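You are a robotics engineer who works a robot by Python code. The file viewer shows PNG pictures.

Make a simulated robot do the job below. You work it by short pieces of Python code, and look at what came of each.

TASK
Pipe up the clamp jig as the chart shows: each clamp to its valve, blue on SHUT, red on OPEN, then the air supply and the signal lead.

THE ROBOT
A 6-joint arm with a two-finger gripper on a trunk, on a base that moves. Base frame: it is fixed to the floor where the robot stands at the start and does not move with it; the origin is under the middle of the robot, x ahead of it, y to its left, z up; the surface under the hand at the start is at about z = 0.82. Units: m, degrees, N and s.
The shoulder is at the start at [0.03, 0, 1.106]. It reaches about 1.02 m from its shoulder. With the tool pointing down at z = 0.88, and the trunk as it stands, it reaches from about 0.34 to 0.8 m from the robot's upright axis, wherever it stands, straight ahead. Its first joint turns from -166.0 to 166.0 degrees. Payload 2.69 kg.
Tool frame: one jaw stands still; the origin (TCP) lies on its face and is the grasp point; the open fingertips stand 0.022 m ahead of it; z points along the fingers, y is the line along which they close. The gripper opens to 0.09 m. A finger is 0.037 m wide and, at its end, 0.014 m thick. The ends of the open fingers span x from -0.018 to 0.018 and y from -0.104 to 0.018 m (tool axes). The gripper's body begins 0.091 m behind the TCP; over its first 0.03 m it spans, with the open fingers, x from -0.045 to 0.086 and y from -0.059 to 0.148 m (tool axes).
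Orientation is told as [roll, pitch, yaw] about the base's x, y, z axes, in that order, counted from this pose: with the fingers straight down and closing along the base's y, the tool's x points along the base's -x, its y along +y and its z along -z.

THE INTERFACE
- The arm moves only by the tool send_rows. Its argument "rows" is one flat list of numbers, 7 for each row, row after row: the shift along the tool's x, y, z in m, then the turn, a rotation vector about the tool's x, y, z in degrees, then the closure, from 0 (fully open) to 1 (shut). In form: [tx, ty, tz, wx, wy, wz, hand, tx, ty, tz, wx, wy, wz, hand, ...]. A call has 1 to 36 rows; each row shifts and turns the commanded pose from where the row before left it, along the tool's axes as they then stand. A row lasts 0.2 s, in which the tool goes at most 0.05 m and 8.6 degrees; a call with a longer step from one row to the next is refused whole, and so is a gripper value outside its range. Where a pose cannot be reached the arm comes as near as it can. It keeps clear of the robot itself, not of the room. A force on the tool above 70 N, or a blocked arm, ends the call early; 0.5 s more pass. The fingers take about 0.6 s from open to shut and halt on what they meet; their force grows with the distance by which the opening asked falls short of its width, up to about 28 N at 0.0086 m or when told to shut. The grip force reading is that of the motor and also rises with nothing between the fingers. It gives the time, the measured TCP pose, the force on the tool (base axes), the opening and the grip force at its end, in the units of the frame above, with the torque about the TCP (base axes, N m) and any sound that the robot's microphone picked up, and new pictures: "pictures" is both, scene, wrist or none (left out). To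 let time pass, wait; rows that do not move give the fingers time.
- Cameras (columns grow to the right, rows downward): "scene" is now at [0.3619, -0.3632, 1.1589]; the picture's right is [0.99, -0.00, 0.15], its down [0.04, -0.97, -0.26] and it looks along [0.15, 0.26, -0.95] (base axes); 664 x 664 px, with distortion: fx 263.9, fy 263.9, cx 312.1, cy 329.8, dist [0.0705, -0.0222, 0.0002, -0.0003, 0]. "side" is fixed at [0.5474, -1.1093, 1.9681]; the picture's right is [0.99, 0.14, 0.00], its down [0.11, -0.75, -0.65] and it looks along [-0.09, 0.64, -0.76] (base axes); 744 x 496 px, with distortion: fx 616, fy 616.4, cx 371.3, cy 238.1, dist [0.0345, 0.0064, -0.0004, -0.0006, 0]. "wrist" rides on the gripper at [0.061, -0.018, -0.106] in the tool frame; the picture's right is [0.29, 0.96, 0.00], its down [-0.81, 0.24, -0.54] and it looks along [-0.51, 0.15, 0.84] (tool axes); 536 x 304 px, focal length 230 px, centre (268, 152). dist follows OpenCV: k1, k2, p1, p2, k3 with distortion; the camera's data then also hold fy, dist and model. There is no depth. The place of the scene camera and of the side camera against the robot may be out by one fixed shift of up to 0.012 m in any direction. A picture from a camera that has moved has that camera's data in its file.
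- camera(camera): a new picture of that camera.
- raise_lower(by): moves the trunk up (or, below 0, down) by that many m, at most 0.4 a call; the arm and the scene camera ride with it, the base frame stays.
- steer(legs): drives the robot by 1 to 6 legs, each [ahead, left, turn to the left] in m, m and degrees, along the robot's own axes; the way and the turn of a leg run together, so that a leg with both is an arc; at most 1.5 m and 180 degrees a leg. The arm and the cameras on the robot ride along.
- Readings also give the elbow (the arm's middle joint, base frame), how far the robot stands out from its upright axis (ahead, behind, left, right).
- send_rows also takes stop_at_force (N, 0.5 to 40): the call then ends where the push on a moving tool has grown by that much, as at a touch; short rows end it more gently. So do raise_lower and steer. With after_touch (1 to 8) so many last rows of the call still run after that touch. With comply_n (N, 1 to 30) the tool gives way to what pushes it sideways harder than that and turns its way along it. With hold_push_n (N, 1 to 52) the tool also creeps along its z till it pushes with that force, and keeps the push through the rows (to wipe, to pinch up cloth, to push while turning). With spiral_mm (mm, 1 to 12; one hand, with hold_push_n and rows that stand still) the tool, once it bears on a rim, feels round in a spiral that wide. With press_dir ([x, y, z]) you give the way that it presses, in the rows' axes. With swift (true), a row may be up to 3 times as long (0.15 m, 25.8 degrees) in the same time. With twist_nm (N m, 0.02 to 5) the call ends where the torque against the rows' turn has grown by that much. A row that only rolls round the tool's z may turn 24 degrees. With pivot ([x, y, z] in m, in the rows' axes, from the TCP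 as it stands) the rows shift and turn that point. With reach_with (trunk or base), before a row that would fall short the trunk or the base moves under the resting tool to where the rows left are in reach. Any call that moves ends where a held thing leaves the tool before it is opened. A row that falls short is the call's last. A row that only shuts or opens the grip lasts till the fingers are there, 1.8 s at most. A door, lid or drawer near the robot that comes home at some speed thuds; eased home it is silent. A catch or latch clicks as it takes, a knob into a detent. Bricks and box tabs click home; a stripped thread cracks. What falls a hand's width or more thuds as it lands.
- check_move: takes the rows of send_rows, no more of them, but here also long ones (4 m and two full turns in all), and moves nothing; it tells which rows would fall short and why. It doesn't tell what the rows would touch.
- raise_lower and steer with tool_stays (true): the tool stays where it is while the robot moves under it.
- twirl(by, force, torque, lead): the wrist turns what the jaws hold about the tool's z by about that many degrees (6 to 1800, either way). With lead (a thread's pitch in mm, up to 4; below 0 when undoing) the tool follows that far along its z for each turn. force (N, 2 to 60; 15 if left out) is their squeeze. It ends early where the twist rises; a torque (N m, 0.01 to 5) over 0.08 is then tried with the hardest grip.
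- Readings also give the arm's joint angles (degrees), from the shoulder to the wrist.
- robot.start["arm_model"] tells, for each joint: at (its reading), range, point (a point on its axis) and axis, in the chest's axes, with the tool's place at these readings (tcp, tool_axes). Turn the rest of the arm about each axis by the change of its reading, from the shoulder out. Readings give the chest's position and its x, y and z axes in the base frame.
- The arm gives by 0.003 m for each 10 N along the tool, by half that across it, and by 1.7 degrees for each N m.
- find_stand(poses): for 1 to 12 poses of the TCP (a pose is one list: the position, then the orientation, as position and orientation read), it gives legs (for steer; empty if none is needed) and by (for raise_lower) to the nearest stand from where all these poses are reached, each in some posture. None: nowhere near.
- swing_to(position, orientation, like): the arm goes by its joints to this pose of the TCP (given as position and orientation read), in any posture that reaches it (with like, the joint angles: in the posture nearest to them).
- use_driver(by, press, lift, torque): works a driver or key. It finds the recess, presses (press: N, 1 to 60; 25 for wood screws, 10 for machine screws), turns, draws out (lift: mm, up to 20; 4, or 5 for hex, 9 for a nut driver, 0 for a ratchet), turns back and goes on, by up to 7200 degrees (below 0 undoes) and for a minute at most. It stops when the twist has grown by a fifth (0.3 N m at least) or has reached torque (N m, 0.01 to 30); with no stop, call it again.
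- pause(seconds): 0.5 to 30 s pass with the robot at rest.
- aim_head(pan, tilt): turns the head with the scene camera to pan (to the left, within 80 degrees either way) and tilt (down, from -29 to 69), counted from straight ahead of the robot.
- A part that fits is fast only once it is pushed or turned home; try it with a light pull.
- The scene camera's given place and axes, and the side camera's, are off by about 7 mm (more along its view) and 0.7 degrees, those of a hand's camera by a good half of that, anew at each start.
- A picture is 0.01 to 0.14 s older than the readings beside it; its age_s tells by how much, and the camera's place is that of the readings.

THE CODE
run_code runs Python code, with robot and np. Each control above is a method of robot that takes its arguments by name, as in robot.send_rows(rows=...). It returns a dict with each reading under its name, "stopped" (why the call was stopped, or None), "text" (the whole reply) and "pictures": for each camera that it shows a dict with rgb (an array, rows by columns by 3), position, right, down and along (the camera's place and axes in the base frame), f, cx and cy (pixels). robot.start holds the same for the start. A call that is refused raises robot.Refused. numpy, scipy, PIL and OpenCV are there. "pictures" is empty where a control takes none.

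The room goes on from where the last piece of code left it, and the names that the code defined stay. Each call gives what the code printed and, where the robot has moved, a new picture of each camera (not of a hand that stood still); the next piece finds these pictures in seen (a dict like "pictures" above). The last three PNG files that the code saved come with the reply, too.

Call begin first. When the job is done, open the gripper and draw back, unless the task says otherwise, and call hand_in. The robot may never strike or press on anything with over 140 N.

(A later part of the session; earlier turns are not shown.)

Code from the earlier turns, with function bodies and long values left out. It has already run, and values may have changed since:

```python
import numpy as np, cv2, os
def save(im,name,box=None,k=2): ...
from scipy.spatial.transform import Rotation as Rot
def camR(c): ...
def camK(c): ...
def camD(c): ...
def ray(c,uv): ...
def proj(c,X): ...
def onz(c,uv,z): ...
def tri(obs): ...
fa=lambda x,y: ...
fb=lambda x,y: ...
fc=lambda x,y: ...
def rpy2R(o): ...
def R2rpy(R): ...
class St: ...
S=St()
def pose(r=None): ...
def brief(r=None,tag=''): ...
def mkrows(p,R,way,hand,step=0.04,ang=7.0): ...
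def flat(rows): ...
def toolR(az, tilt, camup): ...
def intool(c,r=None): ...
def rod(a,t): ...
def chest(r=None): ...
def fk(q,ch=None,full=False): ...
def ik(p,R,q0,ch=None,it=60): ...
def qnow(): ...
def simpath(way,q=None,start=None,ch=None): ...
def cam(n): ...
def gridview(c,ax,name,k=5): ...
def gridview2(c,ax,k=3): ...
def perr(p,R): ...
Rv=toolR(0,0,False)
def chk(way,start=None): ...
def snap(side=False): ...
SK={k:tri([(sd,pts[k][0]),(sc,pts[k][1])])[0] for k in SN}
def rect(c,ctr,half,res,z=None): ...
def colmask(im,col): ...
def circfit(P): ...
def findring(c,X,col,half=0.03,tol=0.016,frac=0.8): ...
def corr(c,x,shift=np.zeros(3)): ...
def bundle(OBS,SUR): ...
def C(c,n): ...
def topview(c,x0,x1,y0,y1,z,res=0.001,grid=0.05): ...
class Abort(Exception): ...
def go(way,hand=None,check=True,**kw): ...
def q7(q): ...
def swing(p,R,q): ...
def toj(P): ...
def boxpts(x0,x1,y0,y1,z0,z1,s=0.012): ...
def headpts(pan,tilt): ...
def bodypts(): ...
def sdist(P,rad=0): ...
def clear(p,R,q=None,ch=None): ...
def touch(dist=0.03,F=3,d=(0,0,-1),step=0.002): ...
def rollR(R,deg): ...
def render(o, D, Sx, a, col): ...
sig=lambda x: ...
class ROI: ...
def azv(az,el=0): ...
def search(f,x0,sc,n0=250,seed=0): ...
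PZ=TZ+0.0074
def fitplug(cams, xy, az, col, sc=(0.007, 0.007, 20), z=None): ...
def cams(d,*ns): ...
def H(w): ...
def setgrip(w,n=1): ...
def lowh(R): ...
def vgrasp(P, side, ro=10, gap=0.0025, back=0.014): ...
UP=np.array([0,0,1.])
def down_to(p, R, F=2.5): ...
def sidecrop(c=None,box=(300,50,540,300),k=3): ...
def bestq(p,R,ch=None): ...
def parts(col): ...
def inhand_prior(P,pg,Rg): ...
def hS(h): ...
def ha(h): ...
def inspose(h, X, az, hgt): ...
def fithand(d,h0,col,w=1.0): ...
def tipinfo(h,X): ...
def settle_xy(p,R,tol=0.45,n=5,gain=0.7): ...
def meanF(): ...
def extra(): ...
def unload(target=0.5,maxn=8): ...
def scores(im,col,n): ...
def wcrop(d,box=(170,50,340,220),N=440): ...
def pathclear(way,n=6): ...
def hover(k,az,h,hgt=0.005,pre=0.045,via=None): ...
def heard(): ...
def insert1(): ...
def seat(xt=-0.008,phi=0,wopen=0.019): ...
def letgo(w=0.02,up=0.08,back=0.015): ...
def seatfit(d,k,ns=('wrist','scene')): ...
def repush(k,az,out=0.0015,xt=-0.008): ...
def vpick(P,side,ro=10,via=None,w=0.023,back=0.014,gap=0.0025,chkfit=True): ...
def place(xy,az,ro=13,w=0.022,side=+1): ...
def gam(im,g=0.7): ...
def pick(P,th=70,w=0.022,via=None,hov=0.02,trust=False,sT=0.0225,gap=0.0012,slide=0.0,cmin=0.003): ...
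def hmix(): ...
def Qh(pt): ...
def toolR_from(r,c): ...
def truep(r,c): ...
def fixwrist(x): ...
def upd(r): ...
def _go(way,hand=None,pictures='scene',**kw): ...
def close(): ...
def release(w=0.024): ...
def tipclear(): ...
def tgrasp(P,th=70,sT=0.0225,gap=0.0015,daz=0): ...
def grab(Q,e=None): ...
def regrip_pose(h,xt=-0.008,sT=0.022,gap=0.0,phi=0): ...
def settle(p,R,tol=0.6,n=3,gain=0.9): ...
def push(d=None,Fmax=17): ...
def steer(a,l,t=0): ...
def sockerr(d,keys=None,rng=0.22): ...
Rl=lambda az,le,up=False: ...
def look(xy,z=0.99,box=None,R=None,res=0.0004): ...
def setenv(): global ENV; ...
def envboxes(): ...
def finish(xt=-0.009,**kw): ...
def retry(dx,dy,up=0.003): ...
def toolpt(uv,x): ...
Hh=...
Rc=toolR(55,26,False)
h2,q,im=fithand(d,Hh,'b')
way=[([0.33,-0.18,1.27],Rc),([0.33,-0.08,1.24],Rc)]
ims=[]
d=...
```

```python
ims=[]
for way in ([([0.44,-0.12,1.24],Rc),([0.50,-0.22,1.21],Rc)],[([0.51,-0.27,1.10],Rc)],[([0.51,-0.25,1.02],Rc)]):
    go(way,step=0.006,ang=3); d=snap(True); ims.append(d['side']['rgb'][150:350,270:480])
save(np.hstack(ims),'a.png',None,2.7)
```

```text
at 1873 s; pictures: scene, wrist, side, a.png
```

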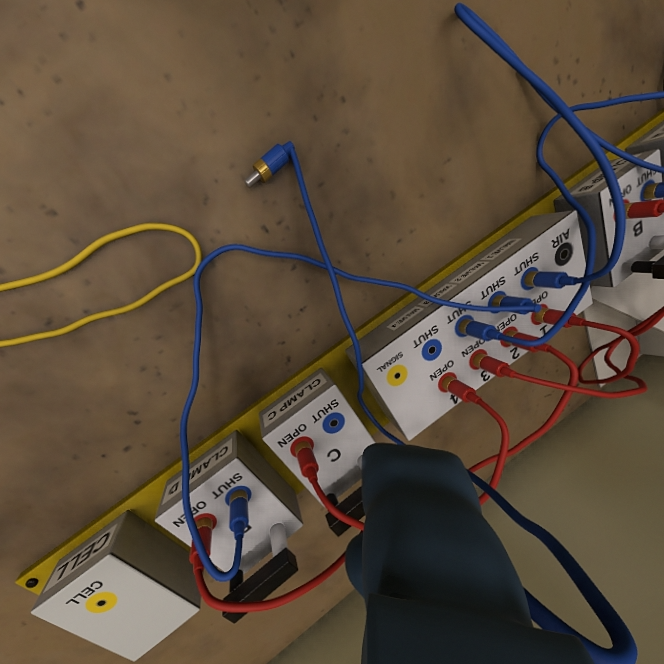

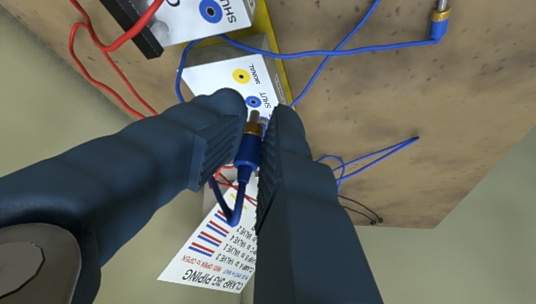

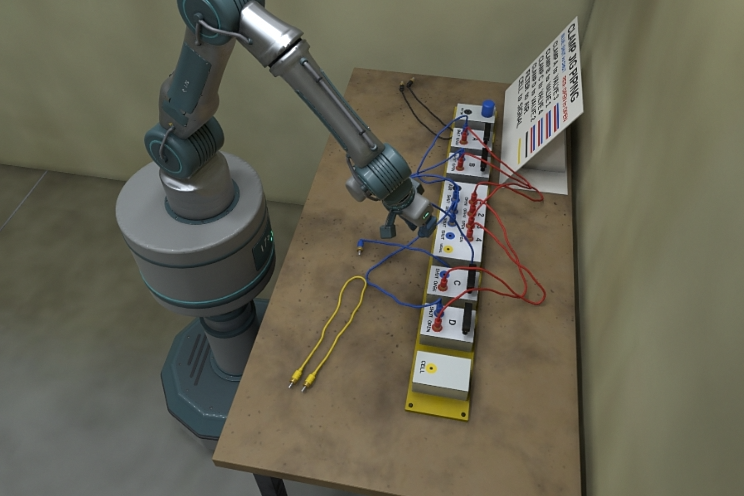

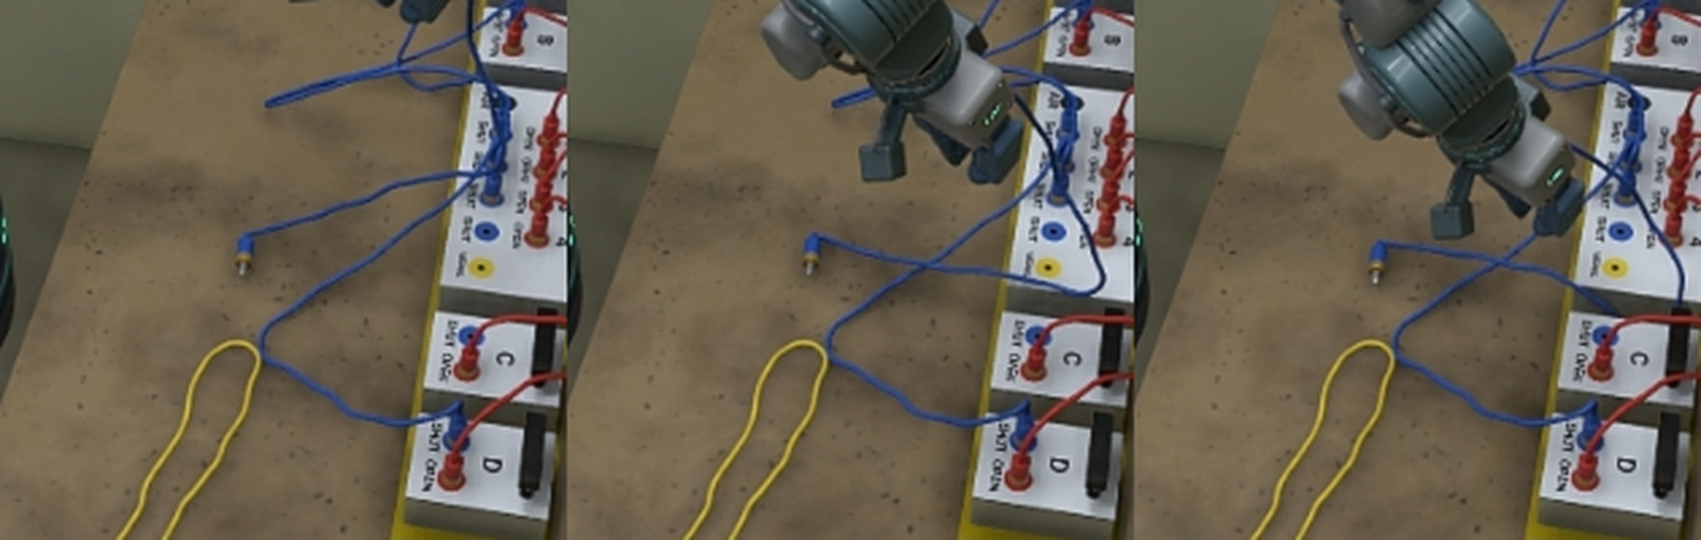

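```python
h3,q,im=fithand(d,Hh,'b'); print(Hh,h2,h3,q)
Hh=(np.array(h2)+np.array(h3)+0.5*np.array(Hh))/2.5
hover('s4',50,Hh,pre=0.035,via=[([0.555,-0.19,0.975],toolR(50,27,False))])
```

```text
[-0.0047 -0.0065  0.0252 62.9838 -1.6874] [-0.0051 -0.0062  0.0257 62.8974 -1.4051] [-0.005  -0.0063  0.0255 62.9436 -1.3945] 0.56
clear (0.0157, 'plugs3') (0.0589, 'plugCo')
{'wrist': [('s4', array([-0.3,  0.3]))], 'scene': [('s4', array([ 0.1, -0. ])), ('SIG', array([ 0.1, -0.1])), ('Cs', array([ 0.1, -0. ]))]}
tip [ 0.  -0.   4.4] [-0.7   0.45 -0.18] [10.2, 36.0, 0.0, 110.0, 51.9, 31.0, -104.0]
at 1880 s; pictures: scene, wrist, side, a.png
```

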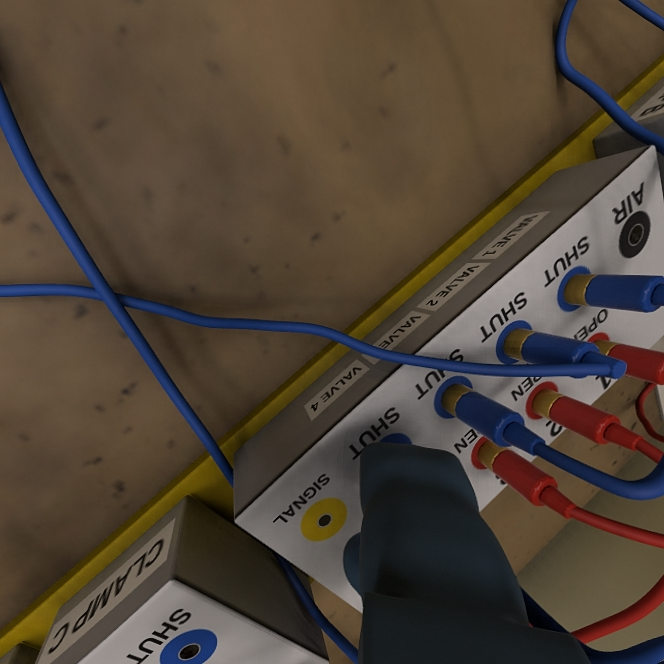

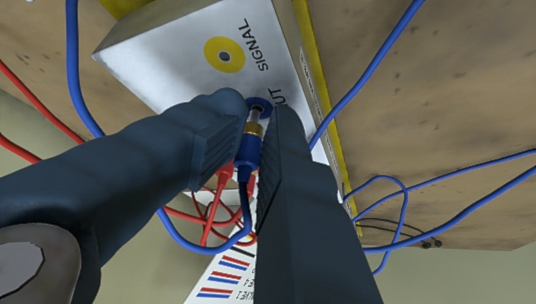

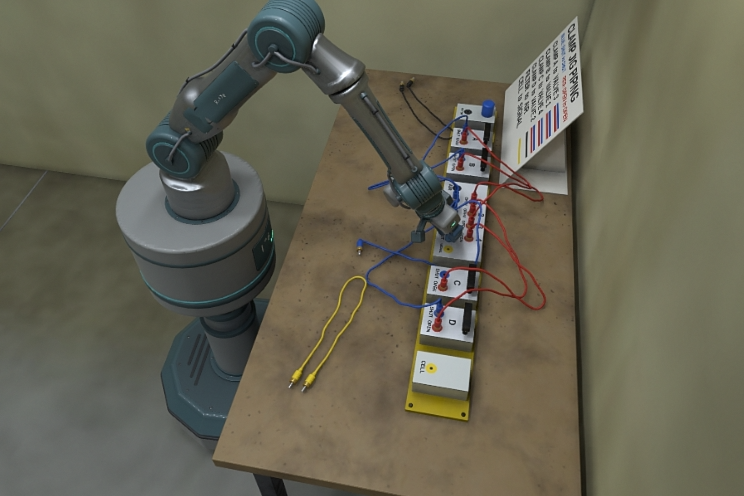

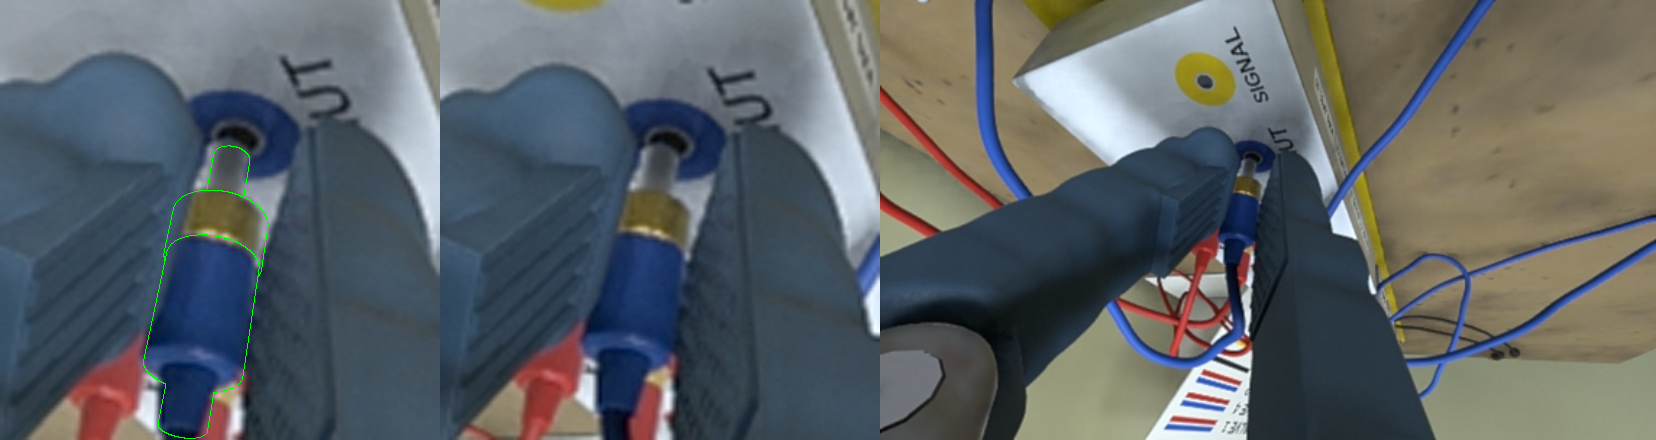

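```python
d=retry(-0.1,0.15,up=-0.002)
print(finish()); brief()
```

```text
retry at [-0.   0.1  2.6] [-0.04 -0.01 -0.02]
rim [-0.1 -0.3  0.2] [0.1  1.89 5.75] [(np.float64(1.5), np.float64(0.2)), (np.float64(0.2), np.float64(0.7)), (np.float64(0.2), np.float64(5.8))]
False
 t 1884.0 p [0.57776, -0.15618, 0.90517] o [1.365, -27.293, 49.193] F [0.1, 0.9, 5.9] w 0.0122 g 27.6 q [10.3, 36.5, 0.0, 110.0, 52.7, 30.7, -104.9] 
   >> mean force: [0.1, 1.89, 5.75] | joints allow a turn about the tool's z of: [270.0, -70.0]
at 1884 s; pictures: scene, wrist, side
```

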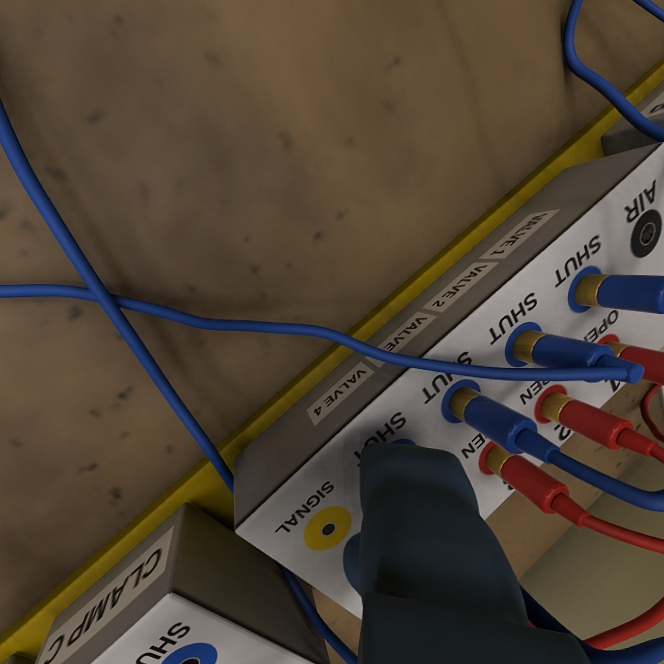

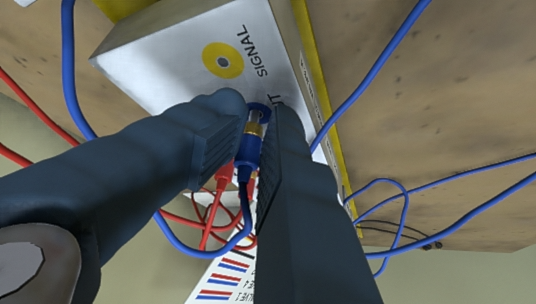

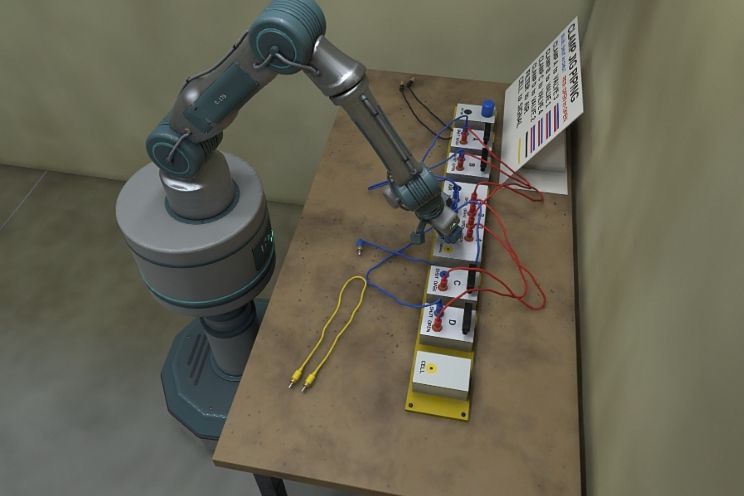

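```python
_go([(S.cmd[0]+0.005*UP,S.cmd[1])],step=0.002,tail=2); d=snap(True); brief()
h4,q,im=fithand(d,Hh,'b'); print(Hh,h4,q); print(tipinfo(Hh,SK['s4']),tipinfo(h4,SK['s4']),sockerr(d))
save(np.hstack([im,wcrop(d,(215,80,295,160))]),'a.png',None,1.3)
```

```text
t 1885.8 p [0.57778, -0.15586, 0.90886] o [1.467, -27.049, 49.091] F [-0.7, 0.6, -0.3] w 0.0122 g 28.0 q [10.1, 36.0, 0.0, 109.9, 51.5, 30.9, -103.5] 
   >> mean force: [0.1, -0.21, -0.08] | joints allow a turn about the tool's z of: [270.0, -70.0]
[-0.005  -0.0063  0.0255 62.9332 -1.4573] [-0.0057 -0.006   0.0258 62.5903 -1.0827] 0.5
[-0.2 -0.1  3.8] [-0.   0.7  3.8] {'wrist': [('SIG', array([-0.5,  0.1]))], 'scene': [('AIR', array([0.1, 0.2])), ('SIG', array([ 0.1, -0.1]))]}
at 1886 s; pictures: scene, wrist, side, a.png
```

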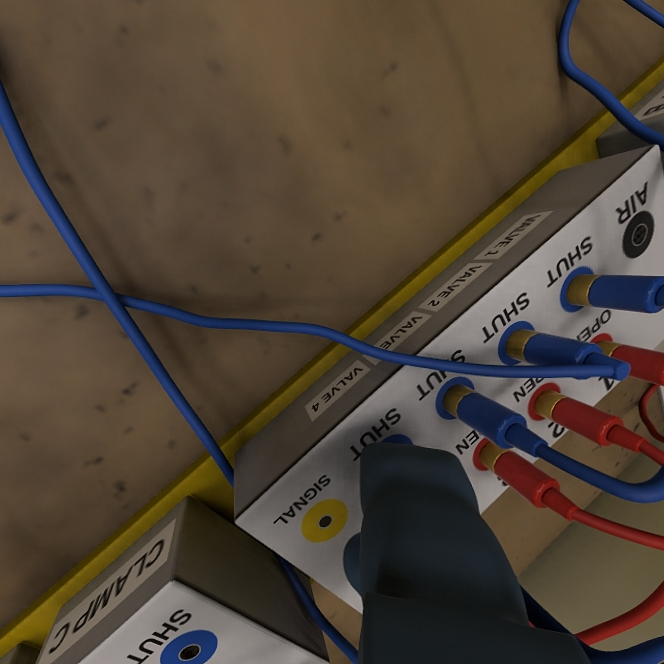

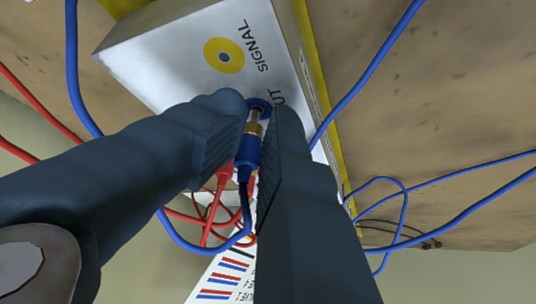

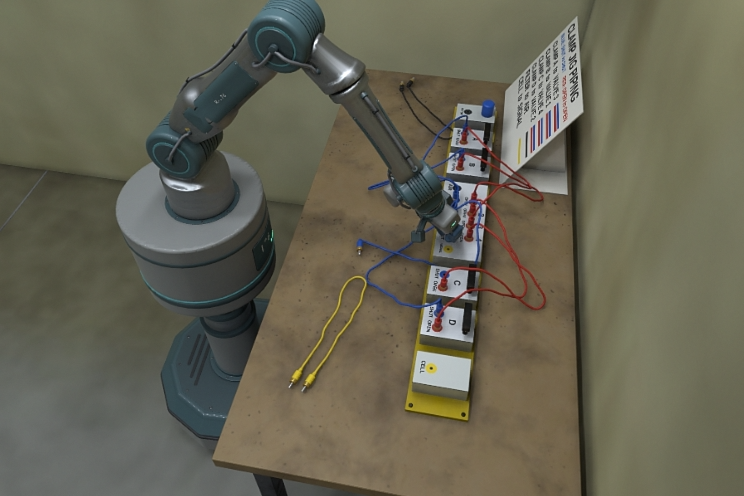

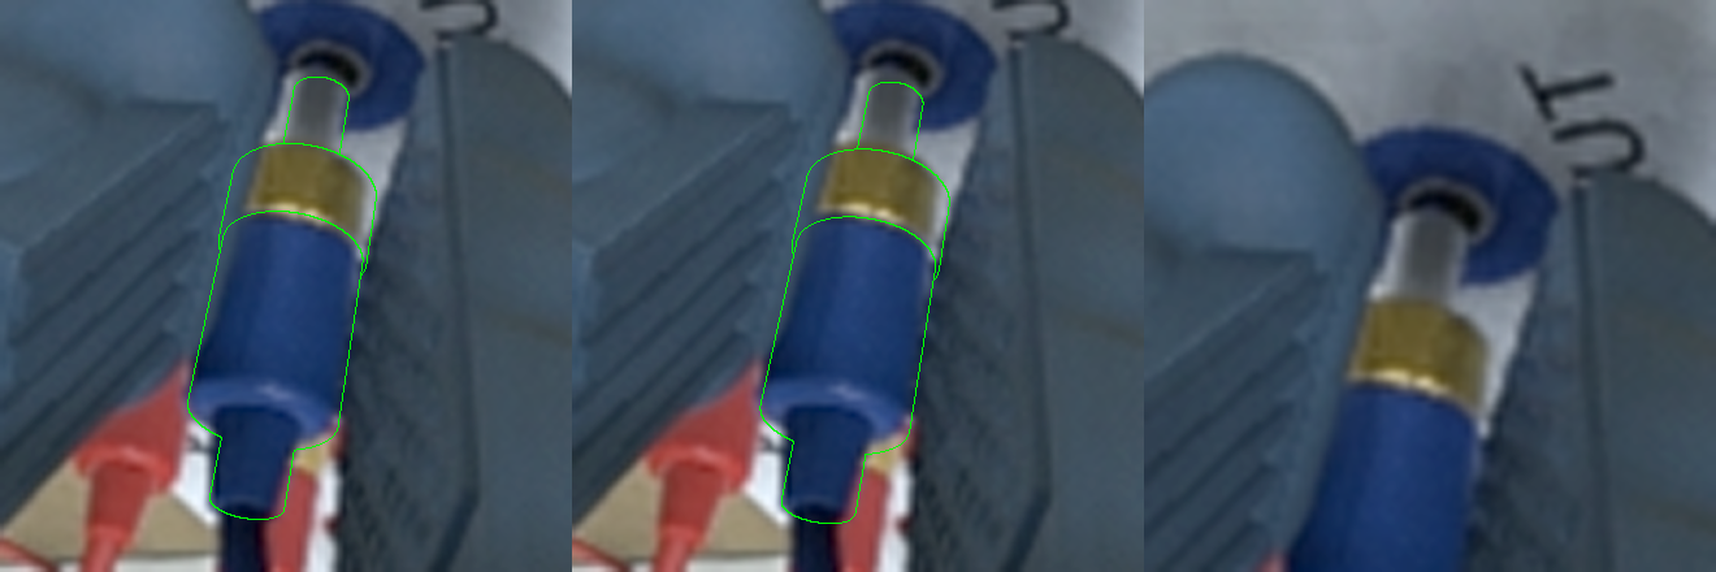

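```python
d=retry(-0.5,0.7,up=-0.001)
print(finish()); brief()
```

```text
retry at [-0.4  1.2  2.3] [-0.01  0.15 -0.02]
in [-0.4  1.8 -5.8] [-1.32  3.06  3.47] tipclear 1.4 1.1/0.4 -0.7/0.2 -1.6/0.8 -2.6/2.2 -3.6/3.8 -5.8/3.5
regrip [-0.8 -0.1 -6.6] [-0.58  1.39  0.77] 0.0133 28.2
push [-0.6 -0.2 -7.9] [-3.73  1.39 18.07] tipclear 9.7 -6.9/4.6 -7.0/7.8 -7.2/14.6 -7.9/18.1
eased [-2.15  1.96  3.3 ] [-0.6 -0.2 -7.9] []
False
 t 1906.0 p [0.58108, -0.14988, 0.90353] o [-0.008, 0.079, 49.682] F [-2.1, 2.9, 1.8] w 0.0133 g 28.0 q [0.0, 40.1, 0.0, 97.0, -0.1, 42.8, -49.2] 
   >> mean force: [-1.78, 1.94, 3.32] | joints allow a turn about the tool's z of: [220.0, -120.0]
at 1906 s; pictures: scene, wrist, side, a.png
```

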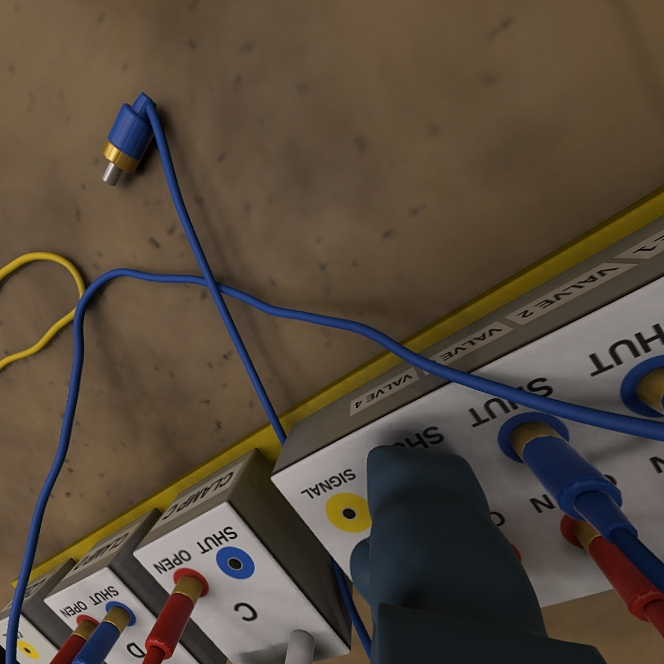

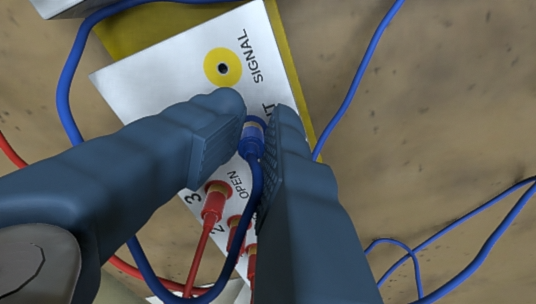

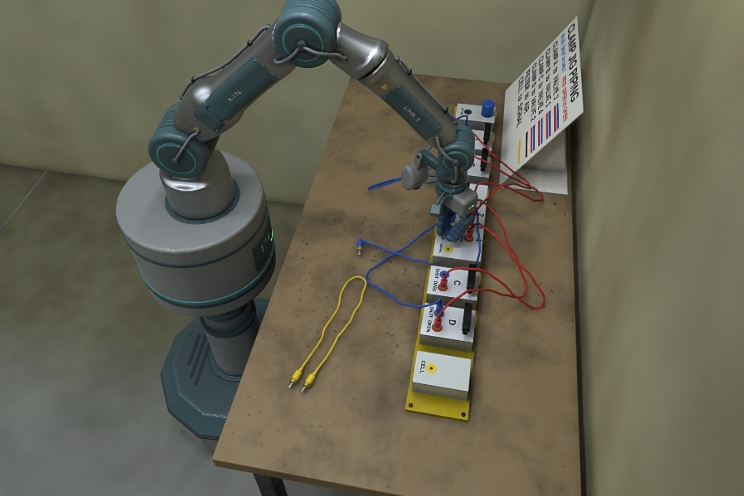

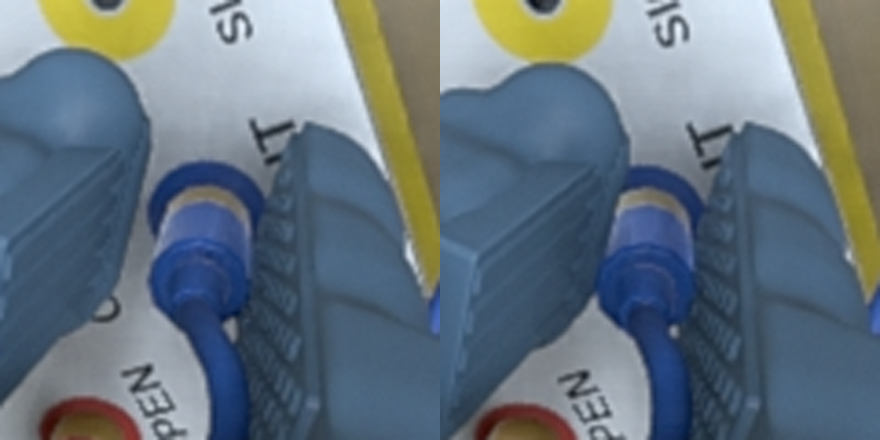

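```python
d=snap(); p,R=pose(); c=C(d['wrist'],'wrist'); k='s4'
ro=ROI(c,'wrist',SK[k]+0.02*UP,'b',0.034)
def mk(x):
    a=Rot.from_rotvec(np.radians([x[0],x[1],0])).as_matrix()@(-UP); piv=SK[k]+np.array([x[3],x[4],-0.002]); return piv-a*(x[2]+0.002),a
x=search(lambda x:ro.score(*mk(x))-8*((x[3:]/0.0005)**2).sum(),[0,0,0.005,0,0],[14,14,0.004,0.0005,0.0005])
Sx,a=mk(x); print(x,Sx-SK[k],a,R.T@a,R.T@(Sx-p),S.h); save(np.hstack([ro.show(Sx,a),ro.show(p+R@hS(S.h),R@ha(S.h))]),'a.png',None,1.6)
```

```text
[ 7.4437 -9.0853  0.0078  0.0003  0.0002] [-0.0013 -0.0011  0.0076] [ 0.1575  0.129  -0.9791] [-0.2014 -0.0364  0.9788] [-0.0079 -0.007   0.0241] [-0.009  -0.0069  0.027  90.      0.    ]
at 1907 s; pictures: scene, wrist, side, a.png
```

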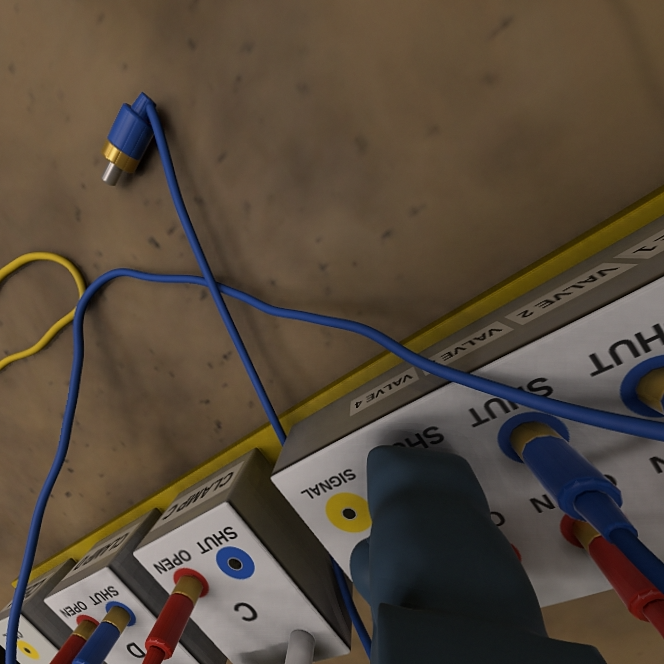

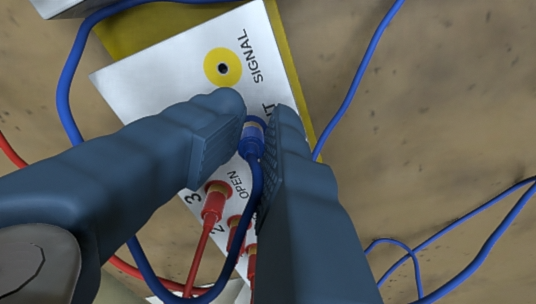

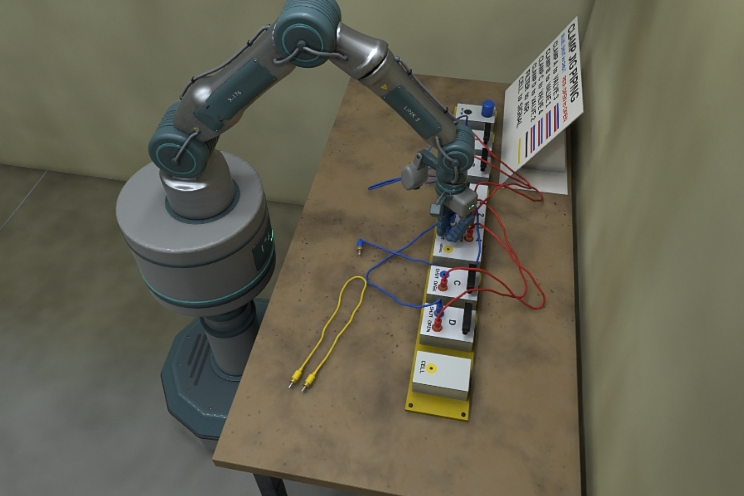

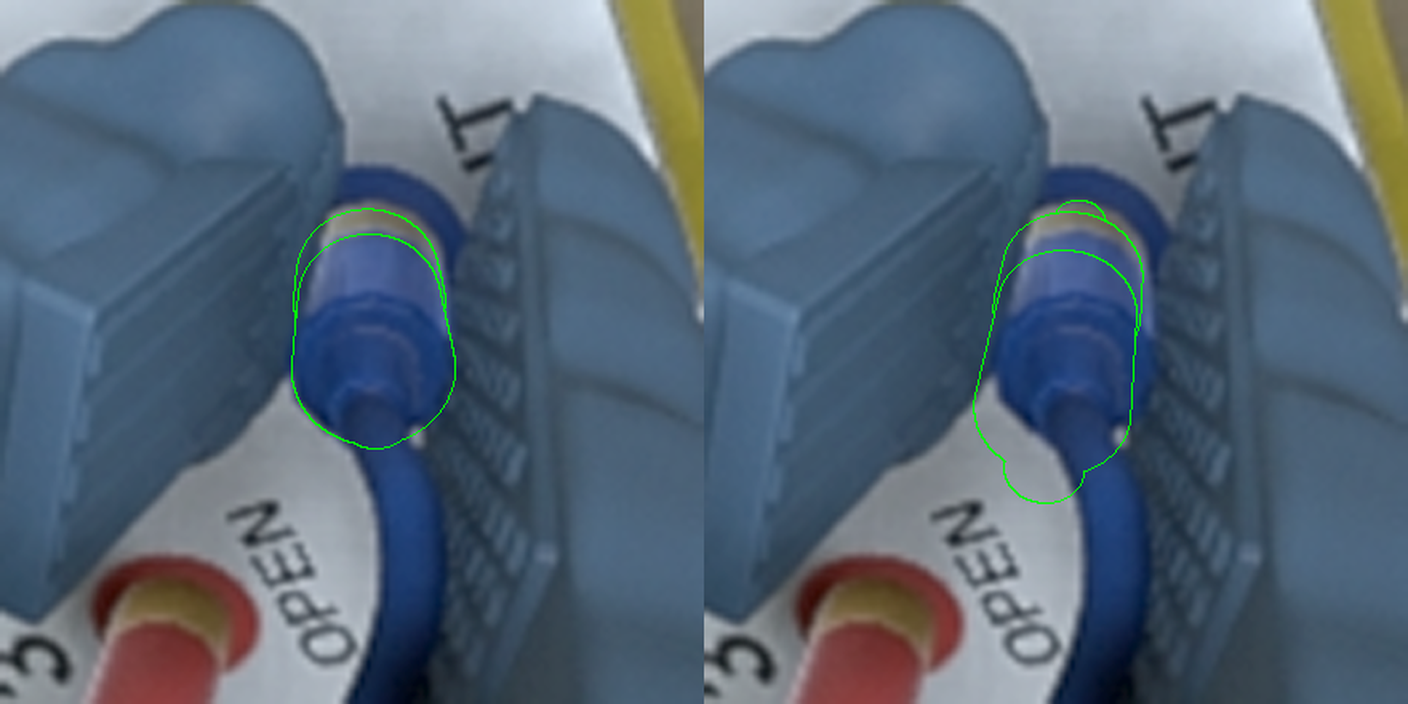

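```python
def uprighten(ang,tipz):
    unload(1.0); p,R=pose(); piv=SK[S.k]+np.array([0,0,-0.002]); ax=R[:,1].copy(); ax[2]=0; ax/=np.linalg.norm(ax)
    pc,Rc_=S.cmd; way=[]
    for f in (0.33,0.66,1):
        Q=Rot.from_rotvec(ax*np.radians(ang*f)).as_matrix(); way.append((piv+Q@(pc-piv),Q@Rc_))
    go(way,step=0.002,ang=2,tail=2)
ht=np.array([-0.0079,-0.007,0.0241,101.6,0.])
Q=Rot.from_rotvec(R[:,1]*np.radians(11)).as_matrix(); print(Q@R@ha(ht))
sgn=1 if abs((Q@R@ha(ht))[2])>0.998 else -1
uprighten(sgn*11,0); S.h=ht; p,R=pose(); print(R@ha(ht),tipinfo(ht,SK['s4']),meanF()); d=snap(); save(wcrop(d,(195,70,315,190)),'a.png',None,1.5)
```

```text
[ 0.0062  0.0069 -1.    ]
[ 0.015   0.0065 -0.9999] [ 0.2  0.7 -4.4] [ 3.56  2.25 -1.31]
at 1909 s; pictures: scene, wrist, side, a.png
```

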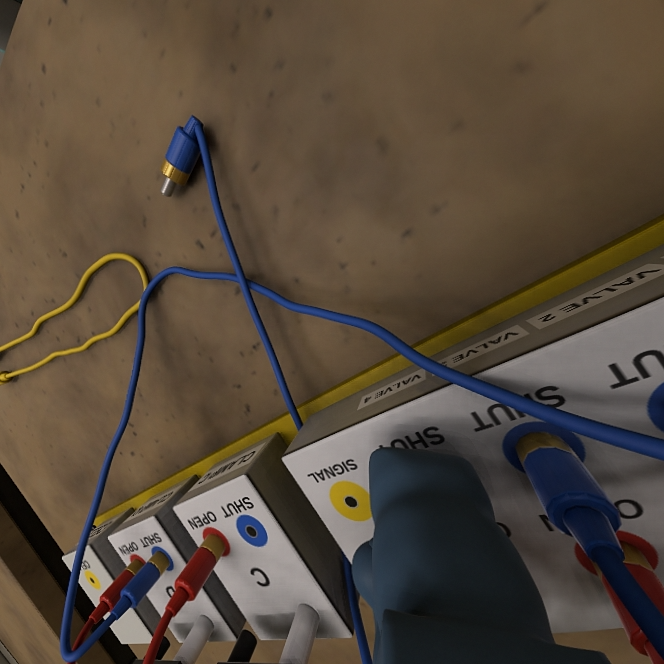

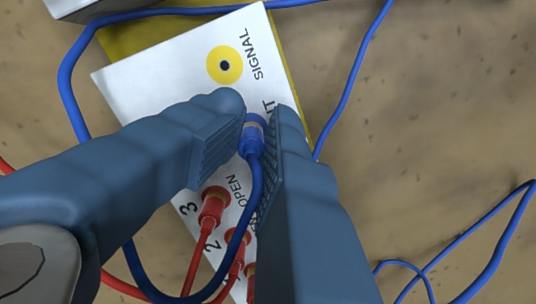

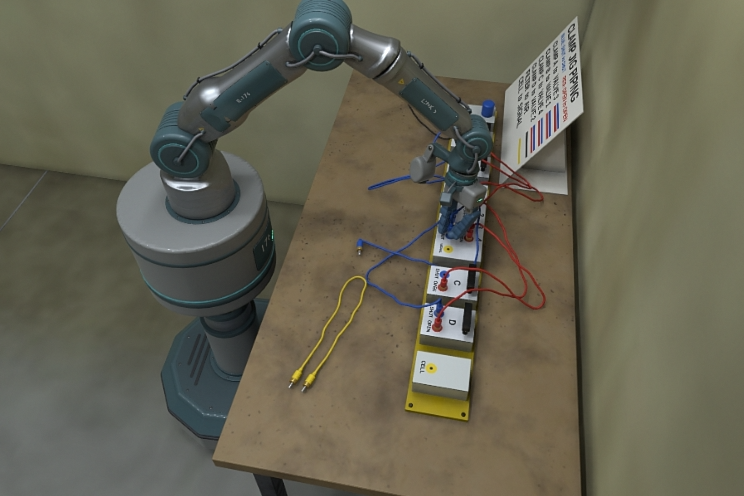

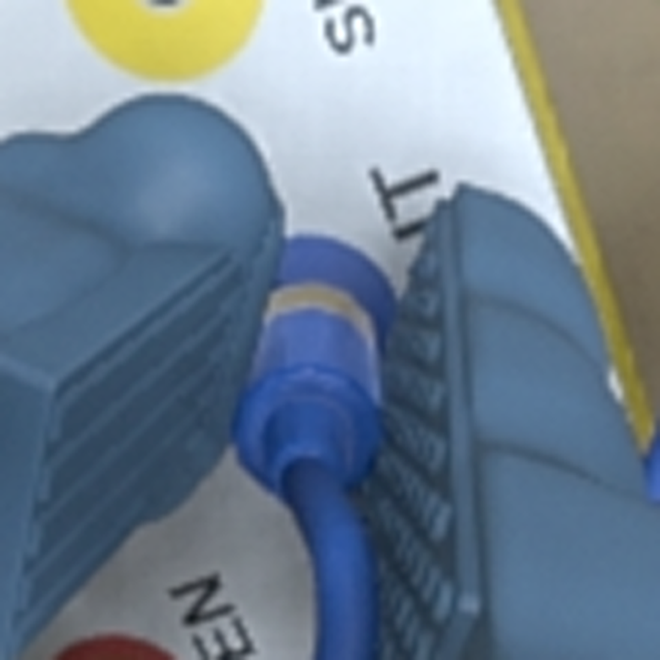

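```python
F=meanF(); _go([(S.cmd[0]+np.r_[F[:2],0]*0.00012,S.cmd[1])],tail=2)
ok=push(d); print(ok,S.snapped); brief()
```

```text
['heard: snap'] [  0.2   0.5 -10.4]
push [  0.2   0.6 -10.7] [-3.52 -0.47 18.12] tipclear 2.7 -4.5/4.1 -5.0/6.8 -5.8/9.3 -6.9/12.9 -10.4/10.5 -10.7/14.8 -10.7/18.1
eased [-0.08  0.23  4.52] [  0.3   0.5 -10.7] []
False True
 t 1916.4 p [0.58534, -0.14472, 0.89893] o [-0.328, 10.908, 49.594] F [0.5, -0.6, 2.9] w 0.0133 g 28.0 q [-3.8, 44.5, 0.0, 89.6, -10.0, 53.6, -38.9] 
   >> mean force: [0.36, -0.3, 2.97] | joints allow a turn about the tool's z of: [210.0, -130.0]
at 1916 s; pictures: scene, wrist, side, a.png
```

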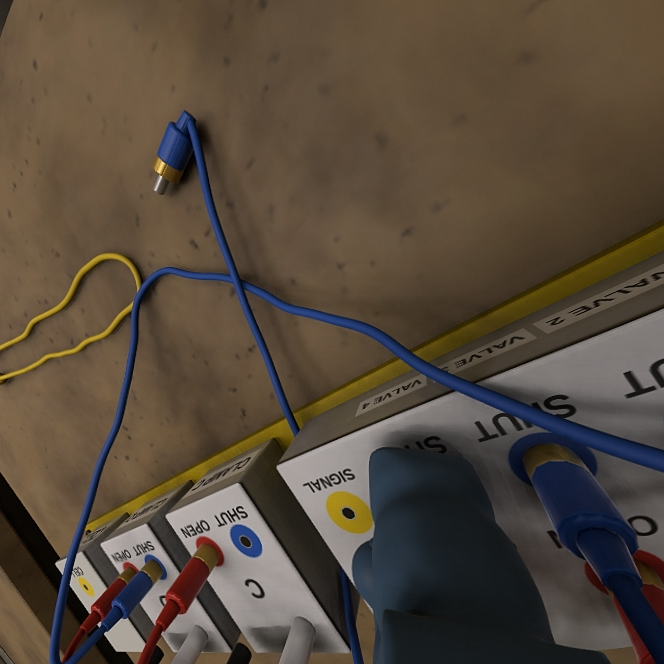

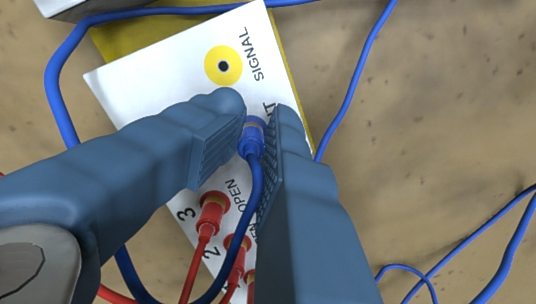

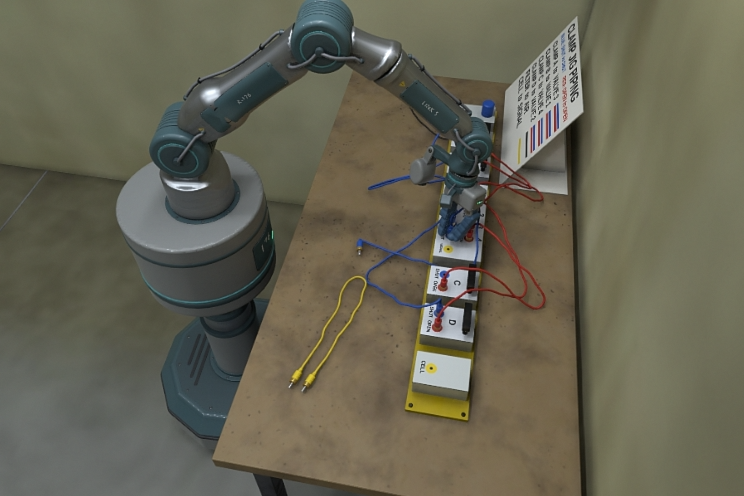

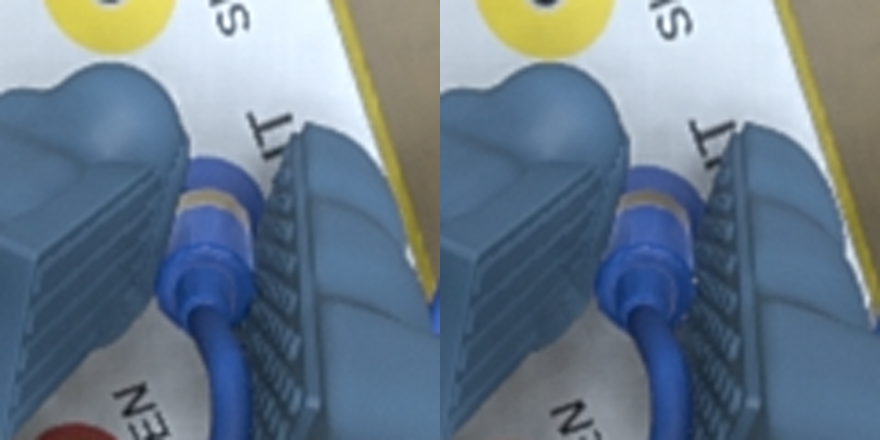

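```python
letgo(w=0.019,up=0.08,back=0.03); setenv()
Rl=toolR(0,35,False); pl=np.array([0.50,-0.17,0.97]); way=[(np.array([0.53,-0.18,1.02]),toolR(25,15,False)),(pl,Rl)]
print(simpath(way),pathclear(way)); go(way); d=snap(True)
save(np.vstack([np.hstack([seatfit(d,k) for k in ('s4','s3')]),np.hstack([seatfit(d,k) for k in ('s2','o4')])]),'a.png',None,1.2)
```

```text
['Bo', 'o1', 's1', 'Bs', 'o2', 'Do', 'Ao', 'o3', 'o4', 'Co', 'Ds', 's2', 's3', 'As', 's4'] [1.0, 0.0, 0.6] []
{'margin': np.float64(-4.3), 'err': np.float64(0.0), 'jump': np.float64(68.5), 'qs': [array([  7.,  19., 114.,  14.,  35., -42.]), array([   3.,   17.,  136.,  168.,    9., -171.])]} (0.0436, 'plugs4')
Traceback (most recent call last):
  File "code173", line 3, in <module>
    print(simpath(way),pathclear(way)); go(way); d=snap(True)
                                        ~~^^^^^
  File "code16", line 7, in go
    if 'every row is in reach' not in t: raise Abort(t)
                                         ^^^^^^^^^^^^^^
Abort: would fall short: row 2 (row 2: the arm can't take that pose from this posture; short by 0.013 m and 7.0 degrees; another posture of the arm reaches the last pose; with reach_with the robot looks for a place from which the rows are in reach)
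at 1922 s; pictures: scene, wrist, side
```

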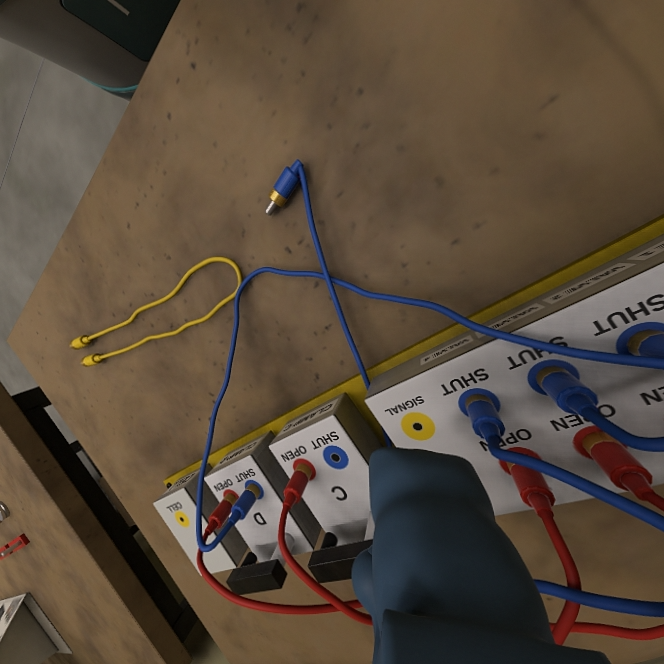

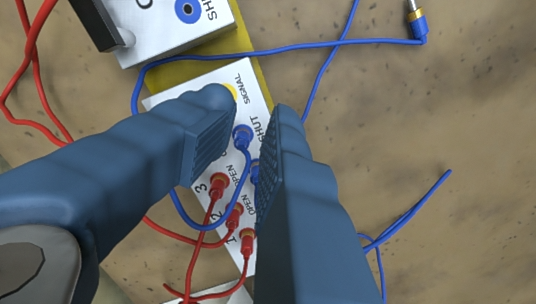

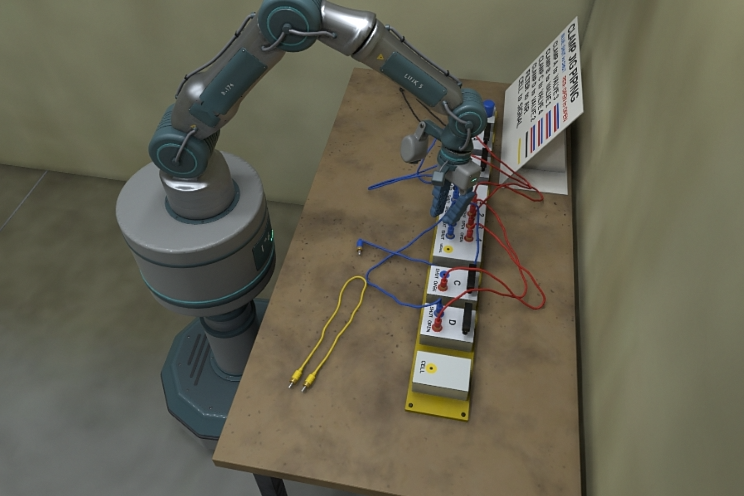

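```python
way=[(np.array([0.53,-0.18,1.02]),toolR(25,0,False)),(np.array([0.46,-0.22,1.0]),Rv),(np.array([0.46,-0.22,0.93]),Rv)]
print(simpath(way),pathclear(way)); go(way); d=snap(True)
save(np.vstack([np.hstack([seatfit(d,k,('scene',)) for k in ('s4','s3','s2','o4')])]),'a.png',None,1.2)
save(gam(topview(C(d['scene'],'scene'),0.28,0.56,-0.32,-0.06,PZ,0.0003,0.02)),'c.png',None,1)
```

```text
{'margin': np.float64(28.0), 'err': np.float64(0.0), 'jump': np.float64(2.9), 'qs': [array([  3.,  25., 103.,   0.,  52., -28.]), array([  9.,  19., 116.,   0.,  45.,  -9.]), array([  9.,  26., 119.,   0.,  35.,  -9.])]} (0.0445, 'plugs4')
s4 [('scene', array([-0. , -0. ,  0.3]))]
s3 [('scene', array([-0. , -0. ,  0.3]))]
s2 [('scene', array([-0. , -0. ,  0.3]))]
o4 [('scene', array([-0. , -0. ,  0.3]))]
at 1925 s; pictures: scene, wrist, side, a.png, c.png
```

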